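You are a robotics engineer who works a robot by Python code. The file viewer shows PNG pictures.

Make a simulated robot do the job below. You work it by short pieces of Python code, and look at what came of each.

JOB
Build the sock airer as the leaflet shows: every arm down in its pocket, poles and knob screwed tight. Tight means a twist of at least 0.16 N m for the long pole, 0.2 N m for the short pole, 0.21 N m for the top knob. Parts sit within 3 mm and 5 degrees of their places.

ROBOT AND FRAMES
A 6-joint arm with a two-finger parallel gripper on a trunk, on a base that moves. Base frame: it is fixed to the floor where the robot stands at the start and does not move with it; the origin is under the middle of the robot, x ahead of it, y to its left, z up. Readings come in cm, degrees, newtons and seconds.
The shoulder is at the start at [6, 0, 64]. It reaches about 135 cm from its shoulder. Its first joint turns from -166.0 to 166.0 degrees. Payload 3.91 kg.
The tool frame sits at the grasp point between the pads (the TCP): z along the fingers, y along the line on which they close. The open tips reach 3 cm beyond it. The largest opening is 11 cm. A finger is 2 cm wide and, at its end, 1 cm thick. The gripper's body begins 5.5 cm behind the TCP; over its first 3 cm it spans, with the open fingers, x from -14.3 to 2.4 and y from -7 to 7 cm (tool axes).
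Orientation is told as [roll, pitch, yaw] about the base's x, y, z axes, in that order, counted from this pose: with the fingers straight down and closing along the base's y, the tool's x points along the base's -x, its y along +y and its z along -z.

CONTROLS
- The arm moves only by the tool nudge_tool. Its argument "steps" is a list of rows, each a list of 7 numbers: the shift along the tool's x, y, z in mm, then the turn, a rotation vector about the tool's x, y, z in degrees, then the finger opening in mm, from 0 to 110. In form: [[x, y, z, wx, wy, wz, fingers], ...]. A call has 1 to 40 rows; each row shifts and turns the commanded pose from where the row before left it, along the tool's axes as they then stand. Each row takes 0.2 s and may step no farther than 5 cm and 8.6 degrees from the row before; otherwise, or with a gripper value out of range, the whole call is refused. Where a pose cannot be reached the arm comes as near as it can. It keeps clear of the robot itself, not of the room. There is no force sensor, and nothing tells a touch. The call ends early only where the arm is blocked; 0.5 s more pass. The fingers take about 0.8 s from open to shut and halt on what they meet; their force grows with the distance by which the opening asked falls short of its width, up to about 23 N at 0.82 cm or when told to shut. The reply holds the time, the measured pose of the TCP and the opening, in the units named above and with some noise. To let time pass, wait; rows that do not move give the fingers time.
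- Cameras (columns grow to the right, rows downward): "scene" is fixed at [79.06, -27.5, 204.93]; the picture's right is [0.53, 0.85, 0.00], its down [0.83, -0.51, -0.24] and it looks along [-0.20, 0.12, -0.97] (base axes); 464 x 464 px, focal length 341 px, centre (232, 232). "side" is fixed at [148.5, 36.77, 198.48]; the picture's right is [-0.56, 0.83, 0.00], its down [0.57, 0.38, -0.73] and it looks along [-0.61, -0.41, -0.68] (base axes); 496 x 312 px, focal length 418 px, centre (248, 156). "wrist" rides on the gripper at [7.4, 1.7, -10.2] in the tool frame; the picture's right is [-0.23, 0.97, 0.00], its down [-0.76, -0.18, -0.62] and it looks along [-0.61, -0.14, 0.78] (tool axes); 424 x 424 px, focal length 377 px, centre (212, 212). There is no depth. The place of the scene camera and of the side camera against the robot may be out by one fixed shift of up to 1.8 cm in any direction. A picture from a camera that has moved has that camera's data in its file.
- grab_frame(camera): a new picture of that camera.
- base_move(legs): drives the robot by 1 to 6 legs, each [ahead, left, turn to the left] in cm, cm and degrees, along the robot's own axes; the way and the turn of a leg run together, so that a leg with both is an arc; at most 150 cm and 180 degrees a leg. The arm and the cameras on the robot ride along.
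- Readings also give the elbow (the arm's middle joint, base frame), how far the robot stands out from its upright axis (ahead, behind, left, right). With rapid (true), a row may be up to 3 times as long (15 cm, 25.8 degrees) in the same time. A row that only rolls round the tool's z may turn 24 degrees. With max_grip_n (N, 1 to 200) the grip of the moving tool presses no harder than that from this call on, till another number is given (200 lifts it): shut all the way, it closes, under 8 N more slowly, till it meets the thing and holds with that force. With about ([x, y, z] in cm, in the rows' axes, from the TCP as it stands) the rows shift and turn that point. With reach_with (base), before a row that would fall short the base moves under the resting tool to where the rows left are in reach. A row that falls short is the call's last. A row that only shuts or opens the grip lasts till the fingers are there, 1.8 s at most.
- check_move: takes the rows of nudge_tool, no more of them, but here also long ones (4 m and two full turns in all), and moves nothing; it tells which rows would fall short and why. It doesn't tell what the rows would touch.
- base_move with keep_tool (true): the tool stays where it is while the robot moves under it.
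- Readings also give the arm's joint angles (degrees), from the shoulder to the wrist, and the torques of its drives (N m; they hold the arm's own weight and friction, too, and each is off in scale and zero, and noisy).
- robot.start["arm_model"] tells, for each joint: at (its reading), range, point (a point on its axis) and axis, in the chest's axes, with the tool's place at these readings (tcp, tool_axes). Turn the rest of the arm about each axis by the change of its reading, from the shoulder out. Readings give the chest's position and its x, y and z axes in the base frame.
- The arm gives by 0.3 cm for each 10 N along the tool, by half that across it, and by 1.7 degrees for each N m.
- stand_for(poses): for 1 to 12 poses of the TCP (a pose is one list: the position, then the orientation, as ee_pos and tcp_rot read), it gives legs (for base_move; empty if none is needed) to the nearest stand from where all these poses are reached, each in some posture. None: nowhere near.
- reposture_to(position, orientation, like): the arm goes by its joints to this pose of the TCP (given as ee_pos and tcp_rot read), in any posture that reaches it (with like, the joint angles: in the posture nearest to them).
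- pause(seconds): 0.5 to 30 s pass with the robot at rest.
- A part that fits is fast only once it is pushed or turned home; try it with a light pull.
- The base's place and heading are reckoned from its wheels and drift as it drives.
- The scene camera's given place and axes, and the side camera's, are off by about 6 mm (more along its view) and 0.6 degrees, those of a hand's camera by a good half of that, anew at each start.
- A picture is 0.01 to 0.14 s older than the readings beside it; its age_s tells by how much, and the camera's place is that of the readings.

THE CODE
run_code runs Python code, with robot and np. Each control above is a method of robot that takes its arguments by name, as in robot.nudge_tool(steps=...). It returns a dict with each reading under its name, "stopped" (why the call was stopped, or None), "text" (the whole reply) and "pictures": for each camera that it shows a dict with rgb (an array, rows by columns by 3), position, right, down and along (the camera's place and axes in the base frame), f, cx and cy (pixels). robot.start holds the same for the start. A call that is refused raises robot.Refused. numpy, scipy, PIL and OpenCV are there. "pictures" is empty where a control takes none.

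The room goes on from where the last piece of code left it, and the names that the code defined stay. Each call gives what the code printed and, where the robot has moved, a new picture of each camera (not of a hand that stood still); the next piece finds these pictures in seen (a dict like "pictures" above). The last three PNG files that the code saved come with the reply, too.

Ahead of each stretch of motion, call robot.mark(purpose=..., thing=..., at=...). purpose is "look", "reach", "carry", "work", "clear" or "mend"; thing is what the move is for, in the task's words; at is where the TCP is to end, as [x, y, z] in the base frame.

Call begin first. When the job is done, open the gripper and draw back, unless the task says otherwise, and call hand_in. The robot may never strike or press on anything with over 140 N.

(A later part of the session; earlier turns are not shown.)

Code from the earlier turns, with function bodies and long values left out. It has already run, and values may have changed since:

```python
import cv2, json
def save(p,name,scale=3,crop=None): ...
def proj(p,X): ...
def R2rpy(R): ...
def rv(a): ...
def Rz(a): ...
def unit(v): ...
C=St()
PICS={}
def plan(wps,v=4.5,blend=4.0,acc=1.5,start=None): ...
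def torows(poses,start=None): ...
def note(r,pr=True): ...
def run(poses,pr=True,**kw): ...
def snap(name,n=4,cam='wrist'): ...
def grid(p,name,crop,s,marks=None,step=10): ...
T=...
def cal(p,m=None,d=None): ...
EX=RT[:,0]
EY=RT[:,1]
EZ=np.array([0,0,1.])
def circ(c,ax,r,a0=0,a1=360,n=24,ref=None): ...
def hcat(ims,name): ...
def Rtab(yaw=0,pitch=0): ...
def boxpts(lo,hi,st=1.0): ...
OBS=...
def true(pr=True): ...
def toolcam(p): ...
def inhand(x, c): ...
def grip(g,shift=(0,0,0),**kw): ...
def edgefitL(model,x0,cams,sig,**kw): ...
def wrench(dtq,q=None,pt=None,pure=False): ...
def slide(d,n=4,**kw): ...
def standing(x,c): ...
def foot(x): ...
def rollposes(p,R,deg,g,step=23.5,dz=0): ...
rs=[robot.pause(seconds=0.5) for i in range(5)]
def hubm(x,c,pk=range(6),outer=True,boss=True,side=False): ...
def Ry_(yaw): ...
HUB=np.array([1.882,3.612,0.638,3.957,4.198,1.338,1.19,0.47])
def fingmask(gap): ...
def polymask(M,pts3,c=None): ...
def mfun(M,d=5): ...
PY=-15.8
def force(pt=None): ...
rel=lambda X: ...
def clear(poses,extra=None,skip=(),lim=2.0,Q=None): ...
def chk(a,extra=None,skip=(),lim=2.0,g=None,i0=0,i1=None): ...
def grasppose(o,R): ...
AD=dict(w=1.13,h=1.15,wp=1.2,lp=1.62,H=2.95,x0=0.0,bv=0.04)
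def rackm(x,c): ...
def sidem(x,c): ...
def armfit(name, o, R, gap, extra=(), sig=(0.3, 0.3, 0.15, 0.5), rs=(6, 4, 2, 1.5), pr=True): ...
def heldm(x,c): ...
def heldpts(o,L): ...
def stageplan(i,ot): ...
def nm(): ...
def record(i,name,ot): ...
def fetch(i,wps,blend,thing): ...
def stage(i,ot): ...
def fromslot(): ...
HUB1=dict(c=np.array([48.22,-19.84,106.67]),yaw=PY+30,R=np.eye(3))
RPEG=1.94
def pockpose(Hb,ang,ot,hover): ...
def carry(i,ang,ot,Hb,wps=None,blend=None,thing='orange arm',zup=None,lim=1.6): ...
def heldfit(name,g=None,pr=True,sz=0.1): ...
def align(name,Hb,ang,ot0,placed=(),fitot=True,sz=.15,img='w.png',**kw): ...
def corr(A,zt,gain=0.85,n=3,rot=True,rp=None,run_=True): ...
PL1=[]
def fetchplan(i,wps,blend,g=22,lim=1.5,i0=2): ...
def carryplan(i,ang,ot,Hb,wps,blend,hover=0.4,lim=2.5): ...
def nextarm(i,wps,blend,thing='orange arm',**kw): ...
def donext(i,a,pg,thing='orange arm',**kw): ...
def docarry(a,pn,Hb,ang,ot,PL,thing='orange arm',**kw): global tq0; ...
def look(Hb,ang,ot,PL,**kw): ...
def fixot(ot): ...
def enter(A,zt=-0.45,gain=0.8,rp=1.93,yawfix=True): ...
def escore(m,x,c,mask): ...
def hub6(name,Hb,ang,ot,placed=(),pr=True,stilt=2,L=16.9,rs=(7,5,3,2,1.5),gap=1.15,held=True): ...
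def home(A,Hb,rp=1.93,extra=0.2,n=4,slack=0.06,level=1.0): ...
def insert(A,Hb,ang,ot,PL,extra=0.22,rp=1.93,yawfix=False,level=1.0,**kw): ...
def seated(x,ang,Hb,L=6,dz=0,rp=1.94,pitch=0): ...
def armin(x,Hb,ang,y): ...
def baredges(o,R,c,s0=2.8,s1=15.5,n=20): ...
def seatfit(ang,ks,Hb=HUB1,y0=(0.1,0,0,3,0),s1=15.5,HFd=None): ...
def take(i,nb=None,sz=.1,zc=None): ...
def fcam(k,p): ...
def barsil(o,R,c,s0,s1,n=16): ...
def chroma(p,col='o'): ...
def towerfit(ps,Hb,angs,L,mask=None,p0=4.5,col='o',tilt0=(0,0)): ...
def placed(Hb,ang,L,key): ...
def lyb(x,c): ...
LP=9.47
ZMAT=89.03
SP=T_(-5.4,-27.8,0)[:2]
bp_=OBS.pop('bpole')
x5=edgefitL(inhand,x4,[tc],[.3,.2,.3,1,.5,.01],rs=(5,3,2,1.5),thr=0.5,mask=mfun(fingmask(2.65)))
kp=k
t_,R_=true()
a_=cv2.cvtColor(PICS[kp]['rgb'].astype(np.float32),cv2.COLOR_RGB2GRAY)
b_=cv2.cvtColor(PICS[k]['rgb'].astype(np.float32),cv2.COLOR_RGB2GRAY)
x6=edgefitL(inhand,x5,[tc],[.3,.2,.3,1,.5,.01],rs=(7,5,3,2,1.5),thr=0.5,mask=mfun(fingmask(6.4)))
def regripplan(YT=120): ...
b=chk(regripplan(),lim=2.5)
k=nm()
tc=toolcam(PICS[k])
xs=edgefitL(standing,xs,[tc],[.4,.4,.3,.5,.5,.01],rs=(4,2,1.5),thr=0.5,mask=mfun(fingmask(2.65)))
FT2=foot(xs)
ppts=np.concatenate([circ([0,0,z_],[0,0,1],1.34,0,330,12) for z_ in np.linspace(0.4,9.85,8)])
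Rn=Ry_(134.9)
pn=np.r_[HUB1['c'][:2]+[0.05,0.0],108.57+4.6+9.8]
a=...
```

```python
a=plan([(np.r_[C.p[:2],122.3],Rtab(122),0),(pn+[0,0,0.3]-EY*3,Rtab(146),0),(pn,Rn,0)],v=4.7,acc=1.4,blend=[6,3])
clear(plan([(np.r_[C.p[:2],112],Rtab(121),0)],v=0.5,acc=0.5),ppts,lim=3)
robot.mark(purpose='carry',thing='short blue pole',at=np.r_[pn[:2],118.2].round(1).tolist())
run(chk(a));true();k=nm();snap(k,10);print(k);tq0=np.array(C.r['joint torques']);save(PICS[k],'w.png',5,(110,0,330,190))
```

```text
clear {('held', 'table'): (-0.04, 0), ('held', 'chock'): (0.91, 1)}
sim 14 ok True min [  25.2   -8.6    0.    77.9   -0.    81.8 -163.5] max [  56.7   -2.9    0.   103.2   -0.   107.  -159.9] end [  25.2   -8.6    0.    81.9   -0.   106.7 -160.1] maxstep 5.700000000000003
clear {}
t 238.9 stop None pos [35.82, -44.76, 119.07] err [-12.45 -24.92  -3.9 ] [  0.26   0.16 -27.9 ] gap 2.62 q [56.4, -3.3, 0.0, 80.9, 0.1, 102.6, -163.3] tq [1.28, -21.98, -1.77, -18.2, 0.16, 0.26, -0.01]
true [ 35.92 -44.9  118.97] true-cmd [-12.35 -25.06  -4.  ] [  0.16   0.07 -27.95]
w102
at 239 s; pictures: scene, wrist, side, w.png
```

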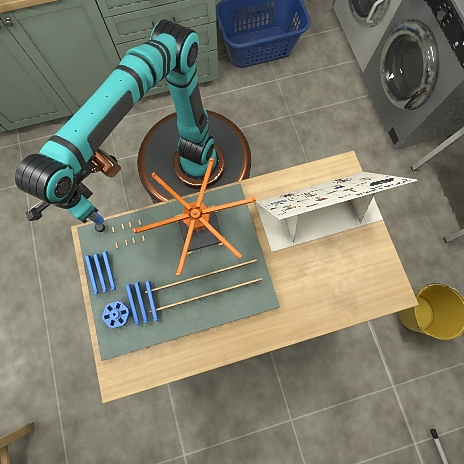

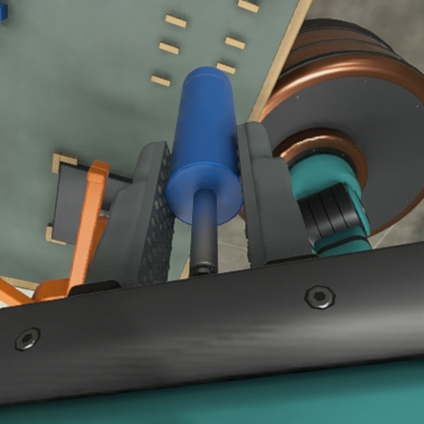

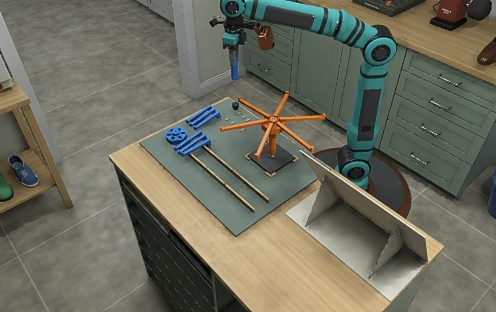

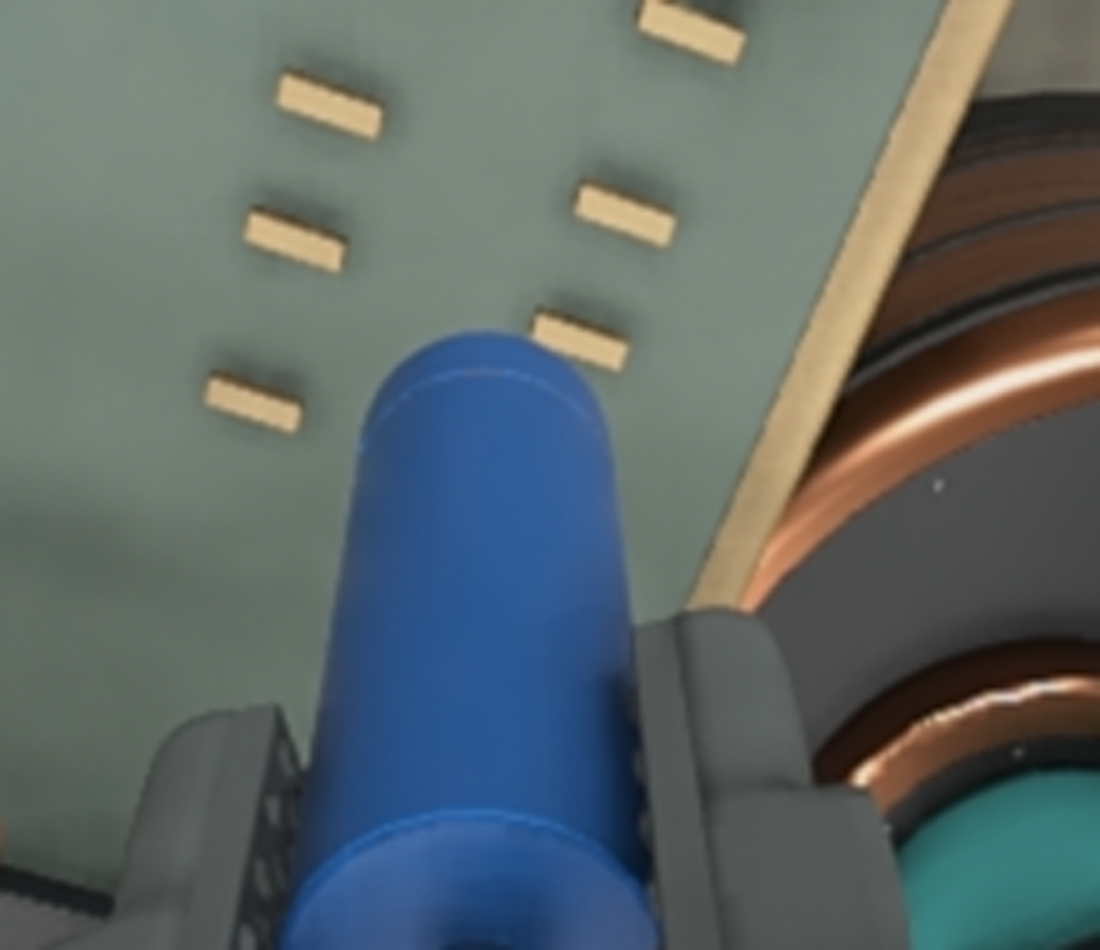

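```python
print(C.r['text']);print({k:v for k,v in C.r.items() if k not in('text','pictures')})
print([ (p.round(2).tolist(),np.round(R2rpy(R),1).tolist()) for p,R,g in a[3:8]])
```

```text
t: 238.9
ee_pos: [35.82, -44.76, 119.07]
tcp_rot: [0.0, -0.3, 107.0]
finger_gap: 2.62
joint angles: [56.4, -3.3, 0.0, 80.9, 0.1, 102.6, -163.3]
joint torques: [1.28, -21.98, -1.77, -18.2, 0.16, 0.26, -0.01]
elbow: [6.53, -1.05, 123.47]
out of reach, approached as far as the arm can: row 6 (row 6: the arm would meet the robot's body; short by 0.8 cm and 0.0 degrees)
joints allow a turn about the tool's z of: [320.0, 0.0]
robot x, y, heading: [0.19, 0.24, 0.1]
stands out: [42.3, 30.5, 30.5, 54.9]
chest position: [6.15, -0.05, 63.91]
chest axes: [[1.0, 0.0, -0.0019], [0.0, 1.0, 0.0014], [0.0019, -0.0014, 1.0]]
{'stopped': None, 't': 238.9, 'ee_pos': [35.82, -44.76, 119.07], 'tcp_rot': [0.0, -0.3, 107.0], 'finger_gap': 2.62, 'joint angles': [56.4, -3.3, 0.0, 80.9, 0.1, 102.6, -163.3], 'joint torques': [1.28, -21.98, -1.77, -18.2, 0.16, 0.26, -0.01], 'elbow': [6.53, -1.05, 123.47], 'out of reach, approached as far as the arm can': "row 6 (row 6: the arm would meet the robot's body; short by 0.8 cm and 0.0 degrees)", "joints allow a turn about the tool's z of": [320.0, 0.0], 'robot x, y, heading': [0.19, 0.24, 0.1], 'stands out': [42.3, 30.5, 30.5, 54.9], 'chest position': [6.15, -0.05, 63.91], 'chest axes': [[1.0, 0.0, -0.0019], [0.0, 1.0, 0.0014], [0.0019, -0.0014, 1.0]]}
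[([35.75, -45.26, 110.96], [0.0, 0.0, 106.0]), ([35.75, -45.26, 115.49], [0.0, 0.0, 106.3]), ([36.02, -44.75, 119.46], [0.0, 0.0, 107.2]), ([37.06, -42.76, 121.82], [0.0, 0.0, 109.5]), ([38.88, -39.27, 122.56], [0.0, 0.0, 113.3])]
at 239 s; pictures: none, as the robot has not moved
```

```python
C.p=a[5][0]-0.8*unit(a[5][0]-a[4][0]);C.R=a[5][1].copy();C.g=0
def run(poses,pr=True,**kw):
    for i in range(0,len(poses),40):
        ch=poses[i:i+40]
        r=robot.nudge_tool(steps=torows(ch),**kw)
        C.p,C.R,C.g=ch[-1][0].copy(),ch[-1][1].copy(),ch[-1][2]
        note(r,pr)
        if r['stopped'] or any('reach' in k for k in r): print(r['text']);raise RuntimeError('stopped/short')
    return r
def cm(poses): return robot.check_move(steps=torows(poses))['text']
def cmok(poses):
    t=cm(poses[:40]);
    if 'every row is in reach' not in t: print(t);return False
    return True
ax=HUB1['c'][:2]
for z in (117.5,119,122.5,125):
    for sg in (1,-1):
        yaws=[sg*v for v in range(90,200,5)];yaws=[y for y in yaws if abs(-25-y)<171]
        P=[(np.r_[C.p[:2],117],Ry_(60),0),(np.r_[ax,117],Ry_(0),0),(np.r_[ax,z],Ry_(0),0),(np.r_[ax,z],Ry_(sg*45),0)]+[(np.r_[ax,z],Ry_(y),0) for y in yaws]
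        print(z,sg,'first yaw row5=',yaws[0],'j7',-25-yaws[0],cm(P)[:420],'\n')
```

```text
117.5 1 first yaw row5= 90 j7 -115 would fall short: row 16 (row 16: the arm would meet the robot's body; short by 0.0 cm and 3.0 degrees; no clear posture reaches the last pose from here; it does with the base -10.0 cm ahead and 0.0 to the left; it does with the tool turned by [-9.0, -12.0, 0.0] degrees about the base axes; with reach_with the robot looks for a place from which the rows are in reach) 

117.5 -1 first yaw row5= -90 j7 65 would fall short: row 26 (row 26: the arm would meet the robot's body; short by 0.1 cm and 3.0 degrees; no clear posture reaches the last pose from here; it does with the base 7.1 cm ahead and 7.1 to the left; it does with the tool turned by [7.0, -13.0, 0.0] degrees about the base axes; with reach_with the robot looks for a place from which the rows are in reach) 

119 1 first yaw row5= 90 j7 -115 would fall short: row 15, 16 (row 15: the arm would meet the robot's body; short by 0.0 cm and 4.0 degrees; no clear posture reaches the last pose from here; it does with the base -7.1 cm ahead and -7.1 to the left; it does with the tool turned by [3.0, -15.0, 0.0] degrees about the base axes; with reach_with the robot looks for a place from which the rows are in reach) 

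119 -1 first yaw row5= -90 j7 65 would fall short: row 25, 26 (row 25: the arm would meet the robot's body; short by 0.0 cm and 3.0 degrees; no clear posture reaches the last pose from here; it does with the base 7.1 cm ahead and 7.1 to the left; it does with the tool turned by [7.0, -13.0, 0.0] degrees about the base axes; with reach_with the robot looks for a place from which the rows are in reach) 

122.5 1 first yaw row5= 90 j7 -115 would fall short: row 14, 15, 16 (row 14: the arm would meet the robot's body; short by 0.0 cm and 7.0 degrees; no clear posture reaches the last pose from here; it does with the base -14.1 cm ahead and -14.1 to the left; it does with the tool turned by [3.0, -15.0, 0.0] degrees about the base axes; with reach_with the robot looks for a place from which the rows are in reach) 

122.5 -1 first yaw row5= -90 j7 65 would fall short: row 24, 25, 26 (row 24: the arm would meet the robot's body; short by 0.1 cm and 7.0 degrees; no clear posture reaches the last pose from here; it does with the base 14.1 cm ahead and 14.1 to the left; it does with the tool turned by [7.0, -13.0, 0.0] degrees about the base axes; with reach_with the robot looks for a place from which the rows are in reach) 

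125 1 first yaw row5= 90 j7 -115 would fall short: row 13, 14, 15, 16 (row 13: the arm would meet the robot's body; short by 0.0 cm and 7.0 degrees; no clear posture reaches the last pose from here; it does with the base 0.0 cm ahead and -20.0 to the left; it does with the tool turned by [3.0, -15.0, 0.0] degrees about the base axes; with reach_with the robot looks for a place from which the rows are in reach) 

125 -1 first yaw row5= -90 j7 65 would fall short: row 23, 24, 25, 26 (row 23: the arm would meet the robot's body; short by 0.0 cm and 7.0 degrees; no clear posture reaches the last pose from here; it does with the base 14.1 cm ahead and 14.1 to the left; it does with the tool turned by [-4.0, -14.0, 0.0] degrees about the base axes; with reach_with the robot looks for a place from which the rows are in reach)
at 239 s; pictures: scene, wrist, side
```

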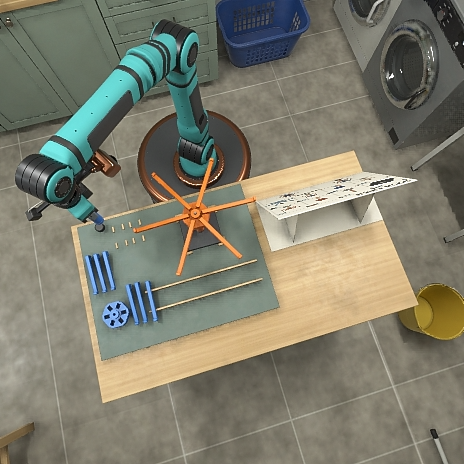

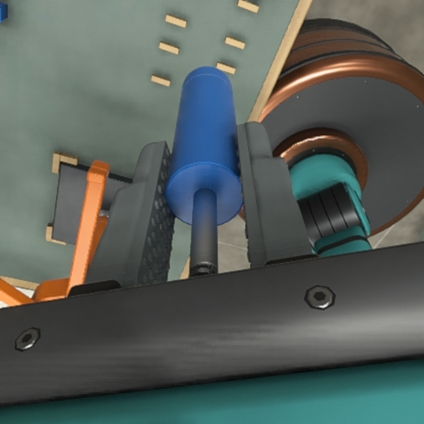

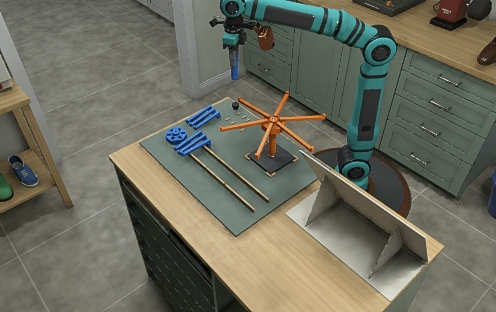

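```python
Rn=Ry_(119)
a=chk(plan([(np.r_[C.p[:2],120.2]+EY*5+EX*1.0,Ry_(104),0),(pn-EY*4,Ry_(113),0),(pn,Rn,0)],v=4.7,acc=1.4,blend=[4,3]),ppts,g=27,lim=3)
assert cmok(a)
robot.mark(purpose='carry',thing='short blue pole',at=np.r_[pn[:2],118.2].round(1).tolist())
run(a);true();k=nm();snap(k,10);print(k);tq0=np.array(C.r['joint torques']);save(PICS[k],'w.png',5,(110,0,330,190))
```

```text
sim 9 ok True min [  25.2   -8.6    0.    81.3   -0.   102.2 -161.5] max [  55.1   -3.6    0.    82.1   -0.   106.7 -143.4] end [  25.2   -8.6    0.    81.9   -0.   106.7 -144.2] maxstep 5.100000000000001
clear {}
t 241.3 stop None pos [48.64, -19.73, 123.44] err [0.37 0.11 0.47] [ 0.18  0.1  -0.2 ] gap 2.62 q [25.0, -8.5, 0.0, 81.2, 0.2, 107.4, -143.7] tq [0.57, -15.25, -1.07, -17.66, 0.08, 0.09, -0.07]
true [ 48.59 -19.69 123.26] true-cmd [0.32 0.15 0.29] [ 0.12 -0.03 -0.34]
w103
at 241 s; pictures: scene, wrist, side, w.png
```

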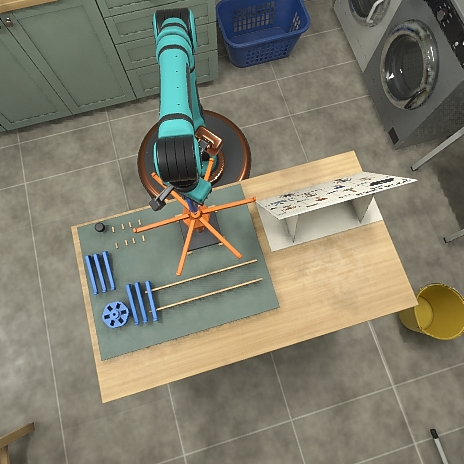

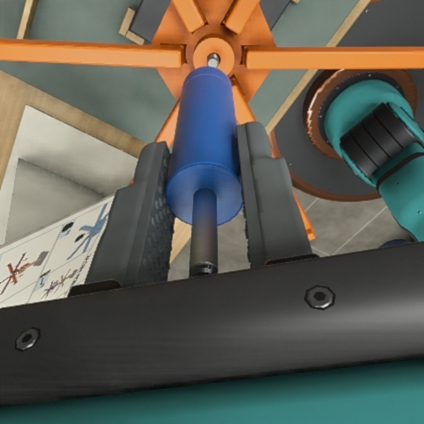

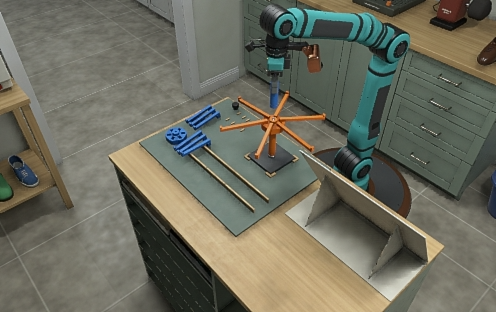

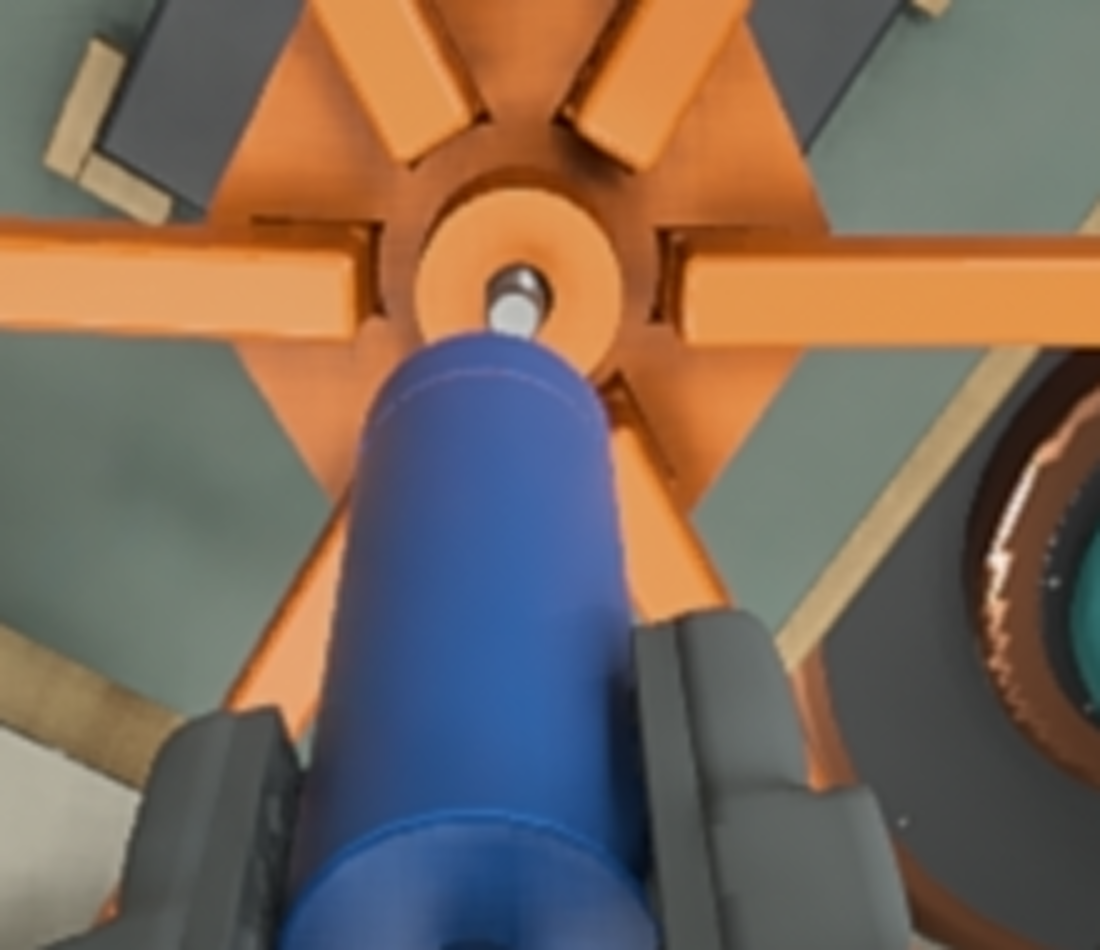

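```python
C.p=C.p+[0.35,0.05,0.05];C.R=Rz(-0.3)@C.R
def hubg(name,Hb,M,placed=(),x0=None,stilt=1,rs=(7,5,3,2,1.5),nst=8,pr=True,boss=True,hubp=None):
    c=cal(PICS[name]);hubp=HUB if hubp is None else hubp
    def m(x,c):
        Rt=rv([x[4],x[5],0]);return [l@Rt.T+x[:3] for l in hubm(np.r_[0,0,0,x[3],hubp],dict(position=c['position']-x[:3]),boss=boss)]
    def msk(x):
        M2=M.copy()
        for pa in placed:
            R=rv([x[4],x[5],0])@Rz(x[3]-Hb['yaw']+PY+pa);o=x[:3]+R@[RPEG+.15,0,AD['h']]
            M2=polymask(M2,o+boxpts([0,-.55,-1.17],[4.0,.55,0],9)@R.T,c)
        return mfun(M2,2)
    rng=np.random.default_rng(0);x00=np.r_[Hb['c'],Hb['yaw'],0,0] if x0 is None else x0;best=[]
    for x0 in [x00]+[x00+rng.normal(size=6)*[.15,.15,.12,2,.5,.5] for i in range(nst)]:
        x=edgefitL(m,np.r_[x0[:4],0,0],[c],[.5,.5,.3,3,stilt,stilt],rs=rs,thr=0.5,mask=msk(x0),pr=False);best.append((escore(m,x,c,msk(x)),x))
    best.sort(key=lambda t:-t[0]);x=best[0][1]
    x=edgefitL(m,x,[c],[.5,.5,.3,3,stilt,stilt],rs=(2,1.5,1.2),thr=0.5,mask=msk(x),pr=pr)
    if pr: print('scores',np.round([b[0] for b in best],1))
    return x,m,c
tc=toolcam(PICS[k]);xs=edgefitL(standing,xs,[tc],[.4,.4,.3,.5,.5,.01],rs=(3,2,1.5),thr=0.5,mask=mfun(fingmask(2.65)));FT2=foot(xs);print('foot',FT2)
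MP=polymask(fingmask(2.65),np.r_[circ(xs[:3],EZ,1.33),circ(FT2,EZ,1.33)])
x,m,c=hubg(k,HUB1,MP,PL1)
stud=lambda y,c:[circ([y[0],y[1],x[2]+y[3]],EZ,y[2],-125,125,16,c['position']-x[:3])]
ys=edgefitL(stud,np.r_[x[:2],0.3,1.9],[c],[.2,.2,.05,.002],rs=(2.5,1.5,1.2),thr=0.5)
ft=c['t']+c['R']@FT2;print('foot',ft.round(2),'hub-foot',(x[:3]-ft).round(2),'stud-hub',(ys[:2]-x[:2]).round(3))
grid(c,'w.png',(150,0,280,110),9,[proj(c,l) for l in m(x,c)]+[(proj(c,l),(255,0,255)) for l in stud(ys,c)]+[(proj(tc,l),(255,0,255)) for l in standing(xs,tc)],10);
```

```text
fit [-0.022 -0.002  0.181  0.073 -0.296  9.47 ] n 48 medres 0.12 inl 0.94
foot [-0.00997661 -0.05069387  9.65089132]
fit [ 48.263 -19.623 106.497  14.532   0.263  -0.121] n 53 medres 0.08 inl 0.98
scores [19.9 19.9 19.9 19.9 19.9 19.9 19.9 19.9 19.9]
fit [ 48.314 -19.583   0.289   1.9  ] n 16 medres 0.07 inl 1.0
foot [ 48.64 -19.64 113.61] hub-foot [-0.38  0.01 -7.12] stud-hub [0.052 0.04 ]
at 241 s; pictures: w.png
```

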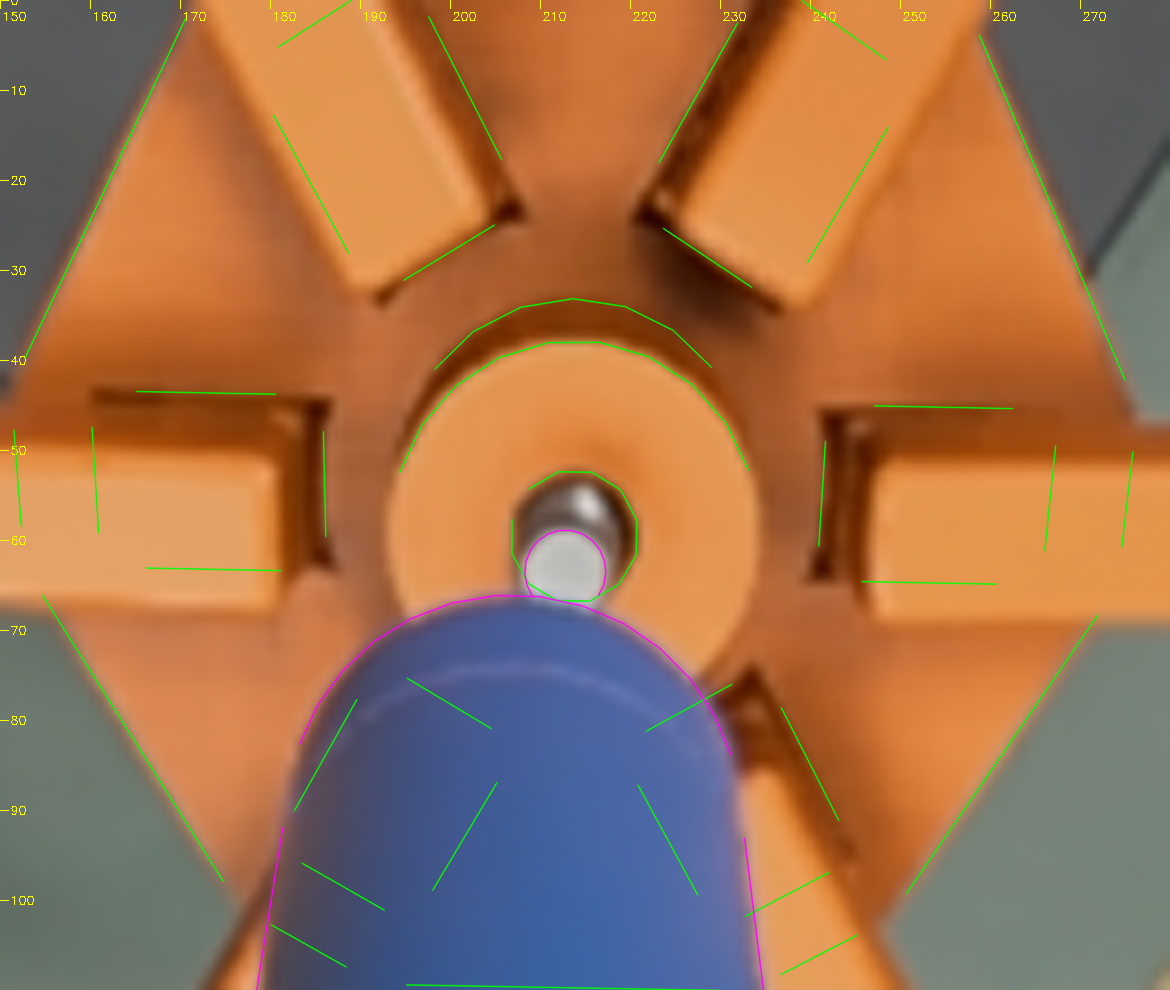

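```python
SH=ys[:2]-x[:2];FT2=np.array([-0.03,-0.055,9.73]);XH=x.copy()
ft=c['t']+c['R']@FT2;d=np.r_[ys[:2]-ft[:2],x[2]+2.25-ft[2]];print(d)
def footmove(d,dyaw,fr):
    P=C.p+C.R@FT2;return [(P+d*[fl,fl,fz]-Rz(dyaw*fy)@C.R@FT2,Rz(dyaw*fy)@C.R,C.g) for fl,fz,fy in fr]
a=footmove(d,13,[(.4,.25,.15),(.8,.6,.5),(1,.87,.85),(1,1,1)]);assert cmok(a)
run(a)
def polelook(boss=True):
    global XH
    true(False);k=nm();snap(k,10);c=cal(PICS[k]);x,m,c=hubg(k,HUB1,MP,PL1,boss=boss,nst=4,pr=False);XH=x
    ft=c['t']+c['R']@FT2;e=np.r_[x[:2]+SH-ft[:2],ft[2]-x[2]-1.2]
    print(k,'hub',x.round(2),'stud-foot',e[:2].round(3),'foot over boss',e[2].round(2),'F',force(FT2),'er',C.er.round(2))
    grid(c,'w.png',(130,0,300,130),7,[proj(c,l) for l in m(x,c)],10);return e
e=polelook()
```

```text
[-0.31818759  0.03332938 -4.78826801]
t 242.6 stop None pos [48.11, -19.58, 118.56] err [-0.2   0.18  0.33] [ 0.27 -0.16  0.4 ] gap 2.62 q [25.1, -10.6, 0.0, 88.4, 0.2, 102.1, -157.2] tq [0.65, -14.63, -1.42, -18.57, -0.06, 0.29, 0.02]
w104 hub [ 48.12 -19.73 106.44  14.48   0.1    0.26] stud-foot [ 0.052 -0.045] foot over boss 1.02 F [ 0.65  0.21 -1.1 ] er [-0.   -0.16  0.22]
at 243 s; pictures: scene, wrist, side, w.png
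```

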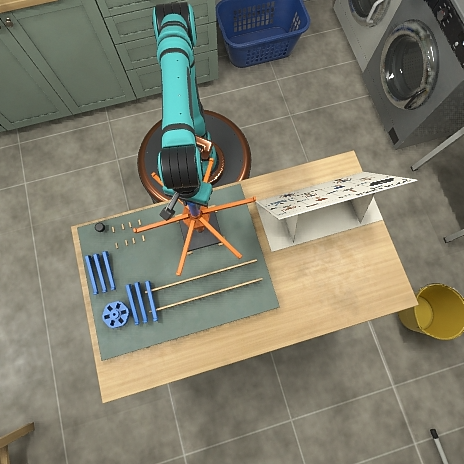

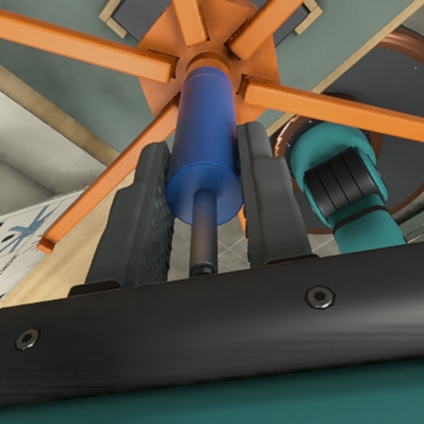

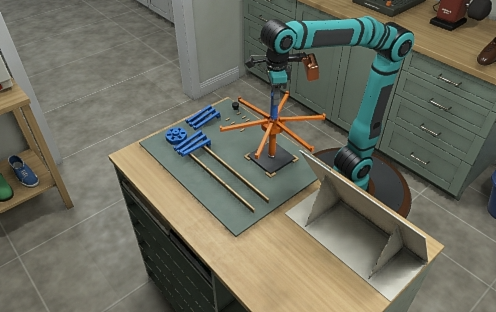

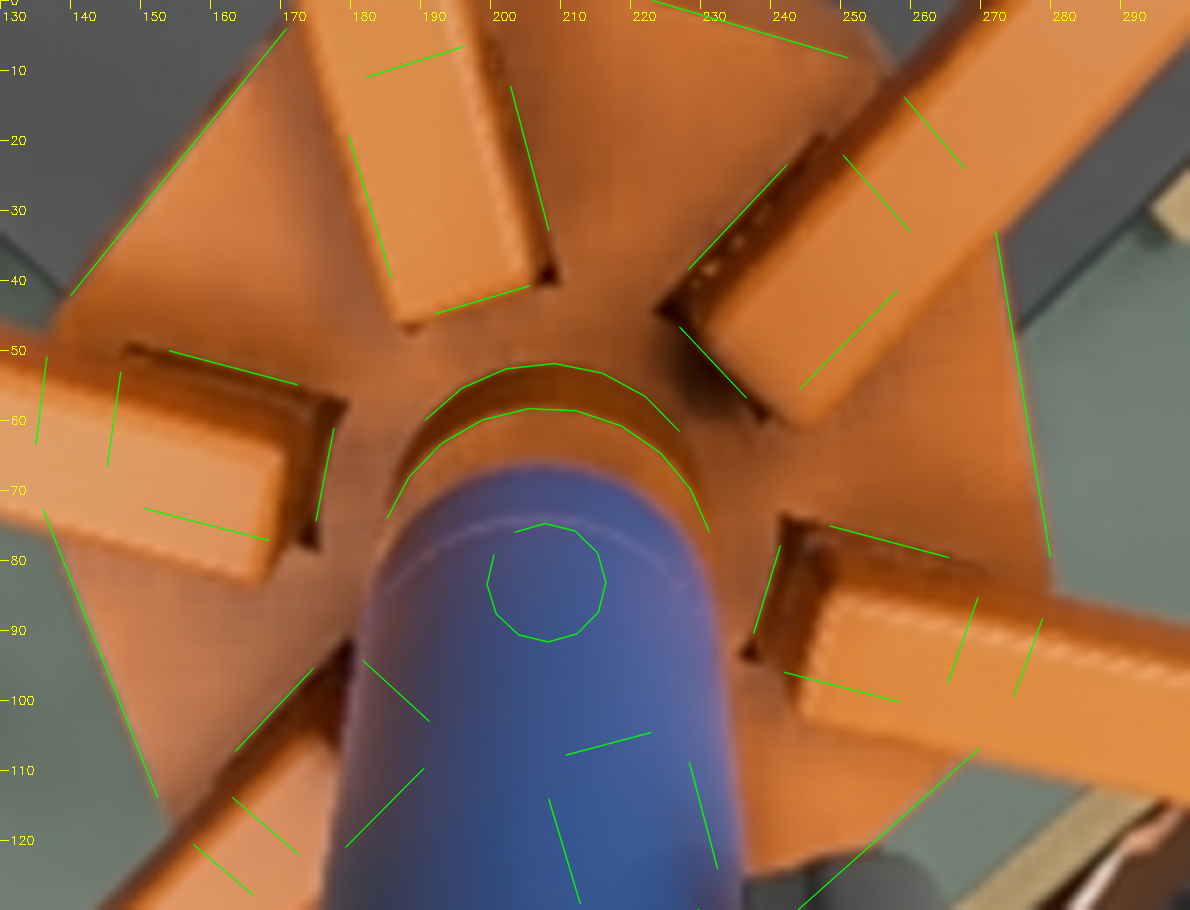

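```python
tq0=np.array(C.r['joint torques'])
run(footmove(np.r_[e[:2]*0.6,-0.68],0,[(1,.3,0),(1,.65,0),(1,1,0)]));e=polelook()
```

```text
t 243.6 stop None pos [48.23, -19.62, 117.95] err [-0.12  0.17  0.4 ] [ 0.35 -0.09  0.4 ] gap 2.61 q [25.3, -10.6, 0.0, 89.0, 0.3, 101.6, -157.3] tq [2.31, -14.62, -1.12, -17.24, -1.01, 1.03, 0.08]
w105 hub [ 48.13 -19.81 106.57  14.39   0.37   0.12] stud-foot [-0.018  0.016] foot over boss 0.5 F [3.47 1.84 1.91] er [ 0.1  -0.14  0.25]
at 244 s; pictures: scene, wrist, side, w.png
```

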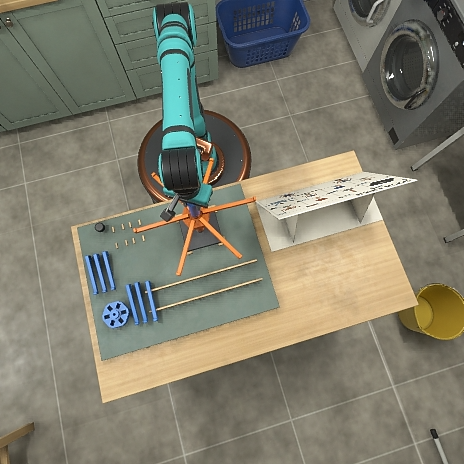

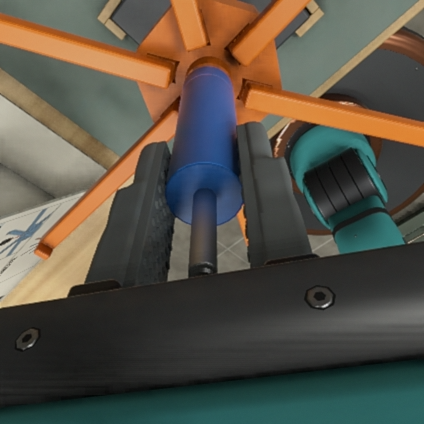

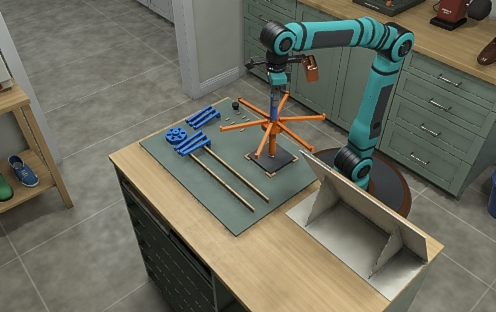

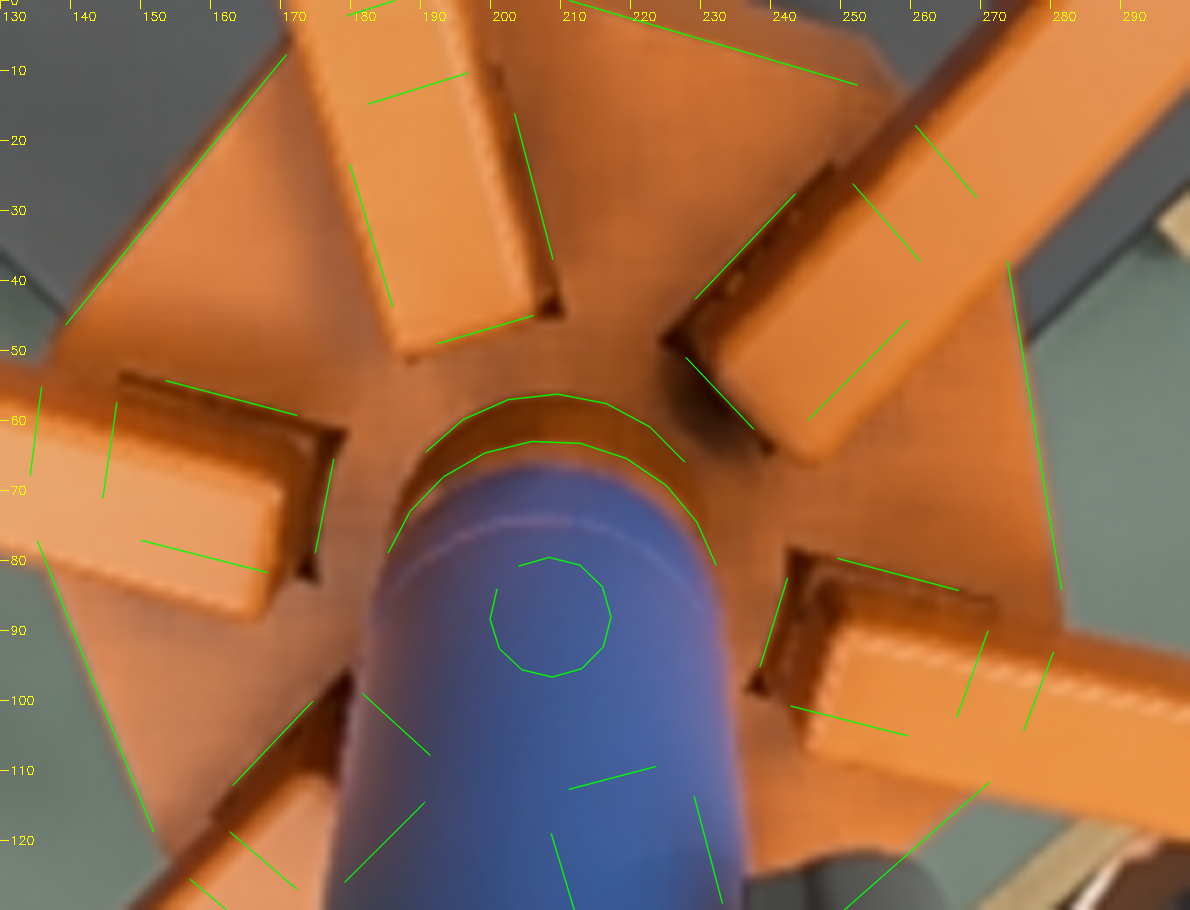

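```python
robot.mark(purpose='work',thing='short blue pole',at=C.p.round(1).tolist())
p1=C.p+[0.04,0.02,-0.17];a=[(p1,C.R@rv([0,0,6]),0)]+rollposes(p1,C.R@rv([0,0,6]),310,0,20);assert cmok(a)
run(a);e=polelook()
```

```text
t 247.5 stop None pos [48.14, -19.67, 118.04] err [-0.25  0.1   0.66] [-0.1   0.01  0.4 ] gap 2.61 q [25.0, -10.8, 0.0, 89.2, -0.1, 101.2, 158.9] tq [0.22, -12.82, -0.86, -13.93, -0.03, 1.21, 0.0]
w106 hub [ 48.08 -19.67 106.63  14.2   -0.07  -0.2 ] stud-foot [-0.022  0.003] foot over boss 0.37 F [ 2.53 -1.34  7.59] er [-0.23 -0.25  0.36]
at 248 s; pictures: scene, wrist, side, w.png
```

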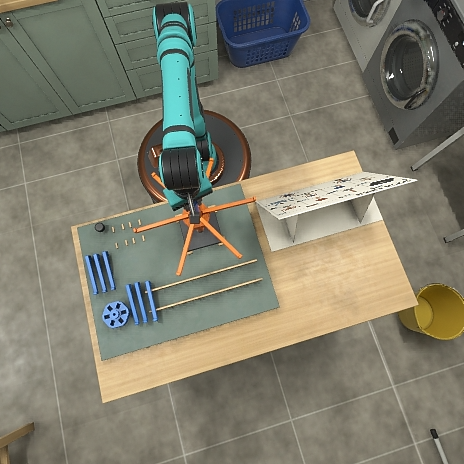

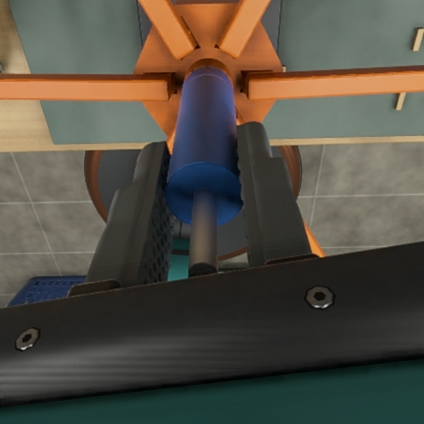

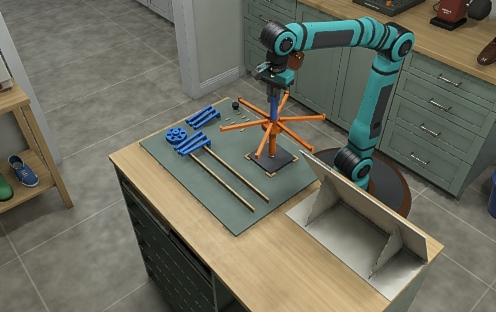

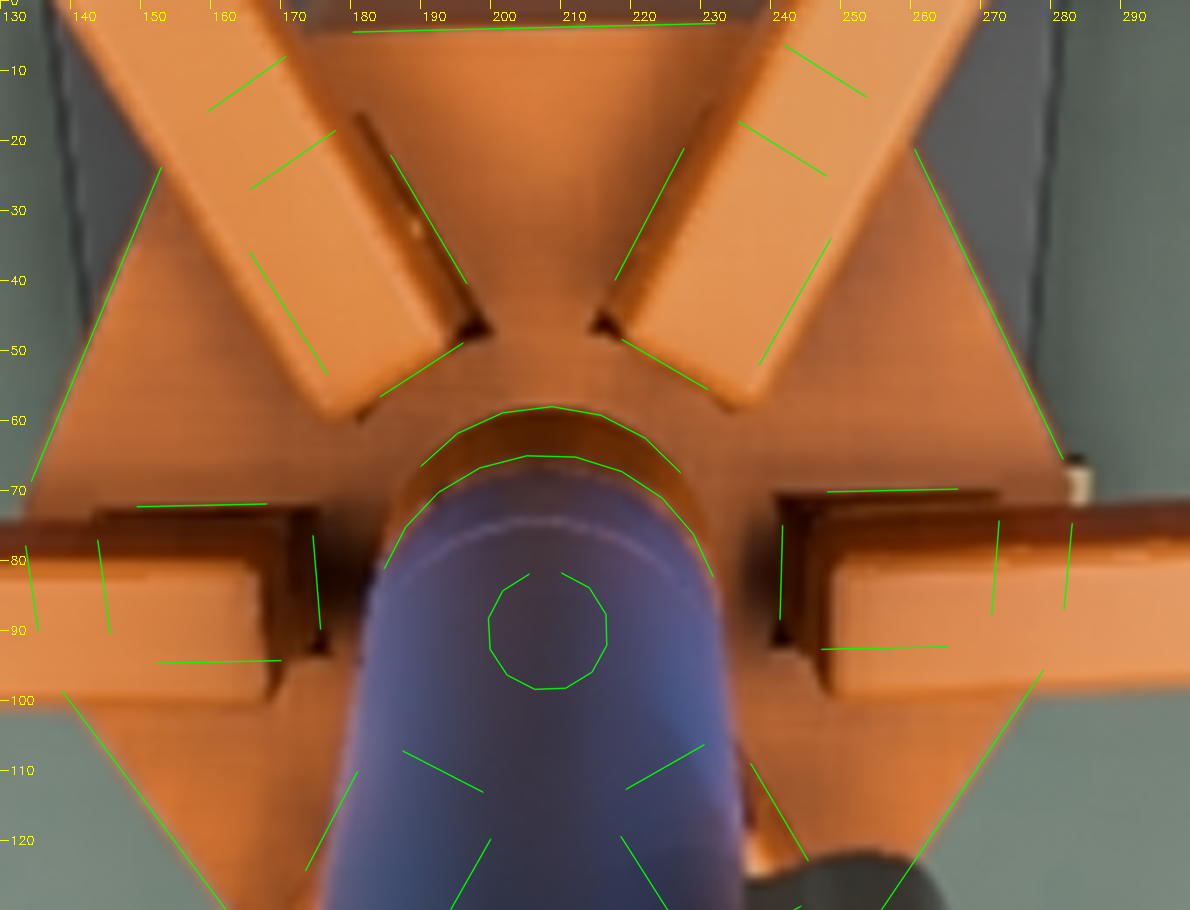

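```python
slide([0,0,0.4],2);e=polelook()
```

```text
t 248.2 stop None pos [48.13, -19.71, 118.05] err [-0.26  0.06  0.27] [0.  0.  0.3] gap 2.61 q [25.1, -10.8, 0.0, 89.2, 0.0, 101.3, 158.9] tq [1.69, -17.75, -1.13, -19.26, -0.49, 0.99, 0.12]
w107 hub [ 48.21 -19.69 106.56  14.37   0.26  -0.5 ] stud-foot [-0.018  0.002] foot over boss 0.36 F [ 2.85  0.3  -2.47] er [-0.03 -0.2   0.25]
at 248 s; pictures: scene, wrist, side, w.png
```

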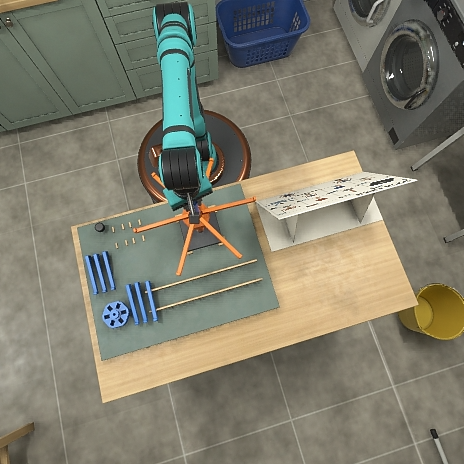

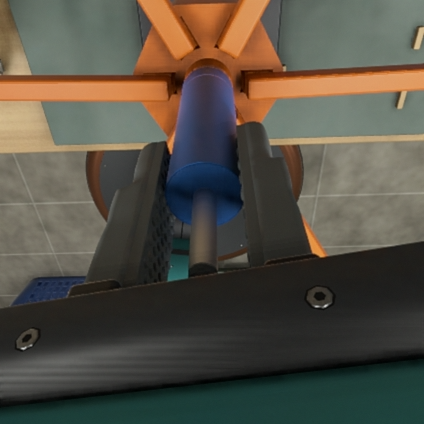

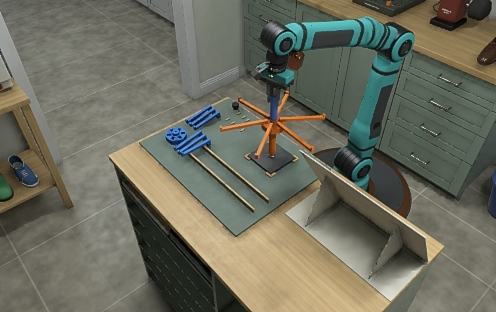

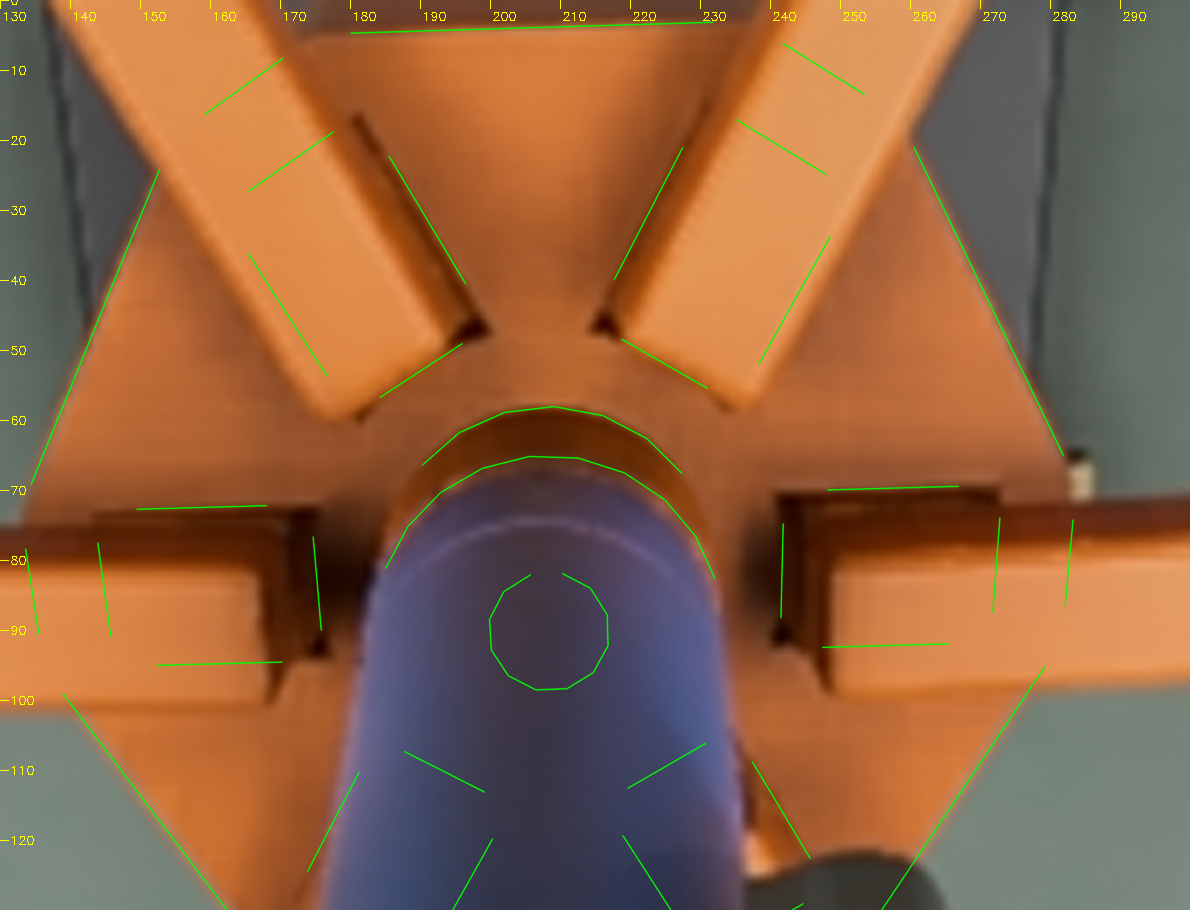

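```python
slide([0,0,0.16],1);robot.pause(seconds=0.5);e=polelook();rs=[robot.grab_frame(camera='wrist') for i in range(6)];T=np.mean([r['joint torques'] for r in rs],0);print(T,wrench(T-tq0,pt=C.p+C.R@FT2,pure=True))
```

```text
t 248.6 stop None pos [48.14, -19.69, 118.05] err [-0.25  0.08  0.11] [-0.1   0.01  0.3 ] gap 2.61 q [25.1, -10.8, 0.0, 89.2, 0.0, 101.3, 158.9] tq [0.52, -20.52, -1.46, -23.18, -0.07, 0.61, 0.02]
w108 hub [ 48.21 -19.69 106.56  14.33   0.16  -0.44] stud-foot [-0.017  0.001] foot over boss 0.36 F [ 1.27 -0.54 -9.48] er [-0.07 -0.2   0.25]
Traceback (most recent call last):
  File "code145", line 1, in <module>
    slide([0,0,0.16],1);robot.pause(seconds=0.5);e=polelook();rs=[robot.grab_frame(camera='wrist') for i in range(6)];T=np.mean([r['joint torques'] for r in rs],0);print(T,wrench(T-tq0,pt=C.p+C.R@FT2,pure=True))
                                                                                                                                 ~^^^^^^^^^^^^^^^^^
KeyError: 'joint torques'
at 249 s; pictures: scene, wrist, side, w.png
```

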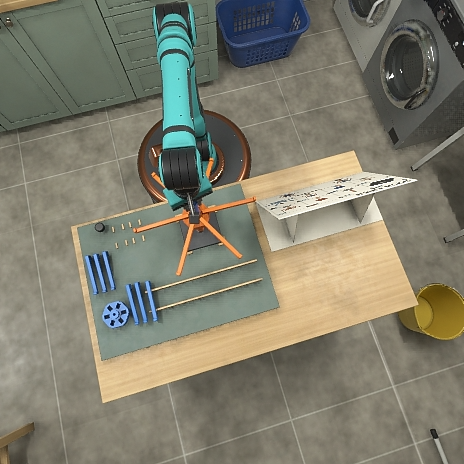

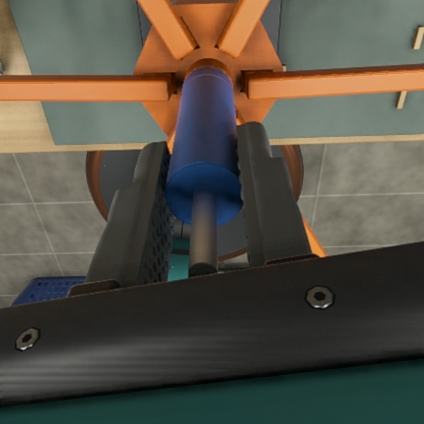

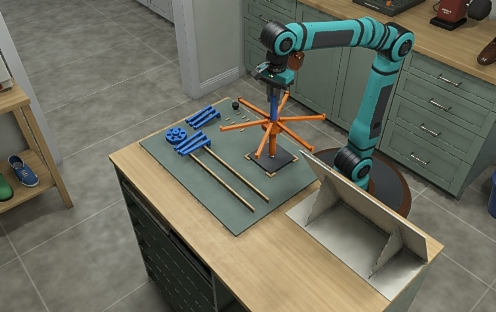

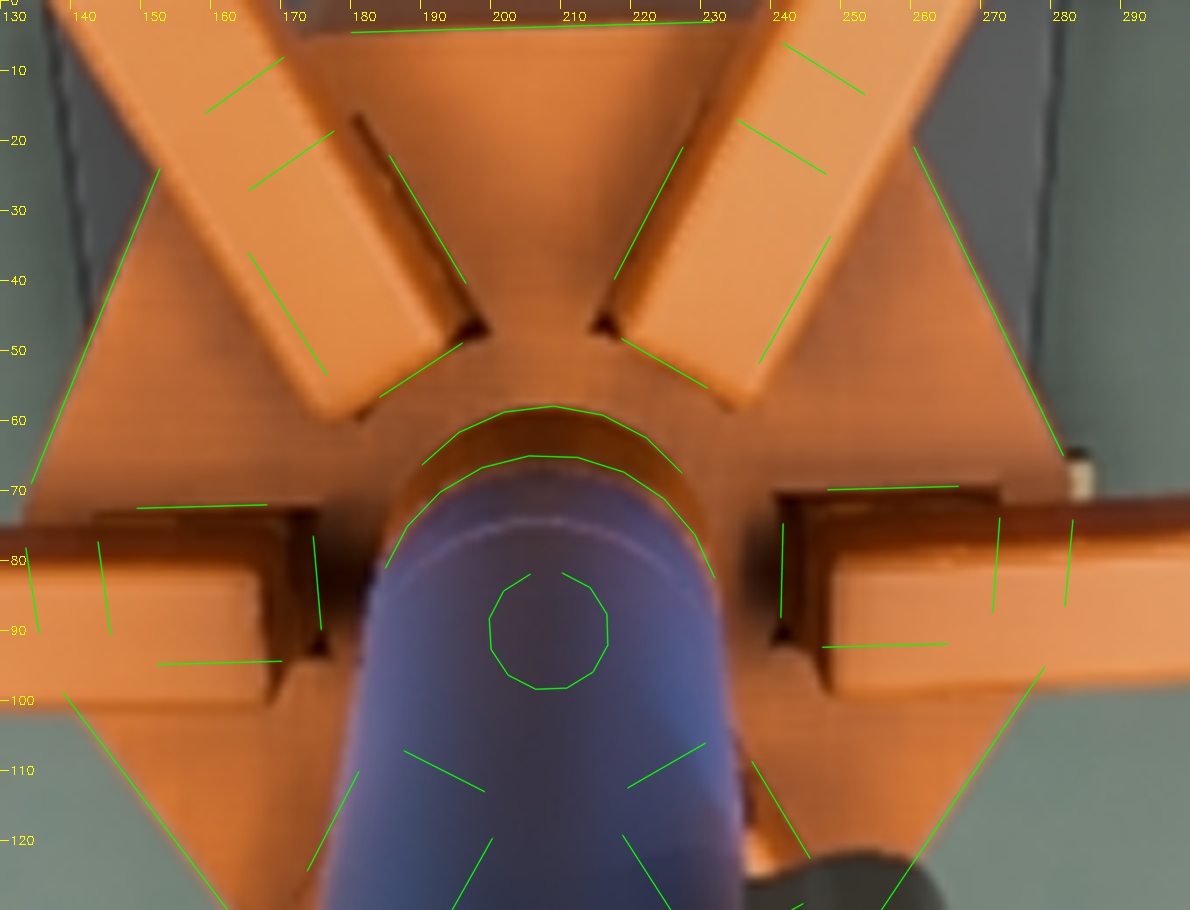

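```python
def stroke(N,back=320,fwd_=320,gopen=38,dz=-0.1,pre=None):
    p=C.p if pre is None else C.p+pre
    a=([] if pre is None else [(p,C.R,0)])+[(p,C.R,gopen)]+rollposes(p,C.R,-back,gopen)
    p,R=a[-1][:2];a+=[(p,R,0)]+rollposes(p,R,fwd_,0,22,dz)
    assert cmok(a);return run(a,max_grip_n=N)
def inpole():
    global FT2,xs
    k=nm();snap(k,6);tc=toolcam(PICS[k]);y=edgefitL(standing,xs,[tc],[.4,.4,.3,.5,.5,.01],rs=(4,3,2,1.5),thr=0.5,mask=mfun(fingmask(2.65)),pr=False);print('in hand',y.round(2));return y
stroke(17,pre=np.array([0.02,0,-0.27]));e=polelook();y=inpole()
stroke(17);e=polelook();y=inpole()
```

```text
t 257.7 stop None pos [48.24, -19.67, 118.03] err [-0.17  0.1   0.46] [-0.09  0.11  0.4 ] gap 2.62 q [25.0, -10.6, 0.0, 89.1, -0.1, 101.4, 158.9] tq [0.69, -15.22, -1.32, -20.5, -0.27, -0.03, 0.04]
w109 hub [ 48.09 -19.76 106.58  14.63   0.13   0.2 ] stud-foot [-0.059  0.025] foot over boss 0.42 F [-0.66  1.05 -3.11] er [-0.12 -0.16  0.32]
in hand [ 0.02 -0.02  0.29 -0.64 -0.09  9.47]
t 265.7 stop None pos [48.09, -19.76, 118.02] err [-0.32  0.01  0.55] [-0.11 -0.09  0.7 ] gap 2.62 q [25.2, -10.7, 0.0, 89.1, 0.1, 101.3, 158.4] tq [1.93, -14.54, -1.34, -18.29, -0.63, 0.31, -0.12]
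w111 hub [ 48.04 -19.74 106.61  14.2    0.09   0.23] stud-foot [-0.027  0.009] foot over boss 0.44 F [0.87 1.69 0.45] er [-0.03 -0.14  0.69]
in hand [ 0.03 -0.02  0.45 -0.57 -0.16  9.47]
at 266 s; pictures: scene, wrist, side, w.png
```

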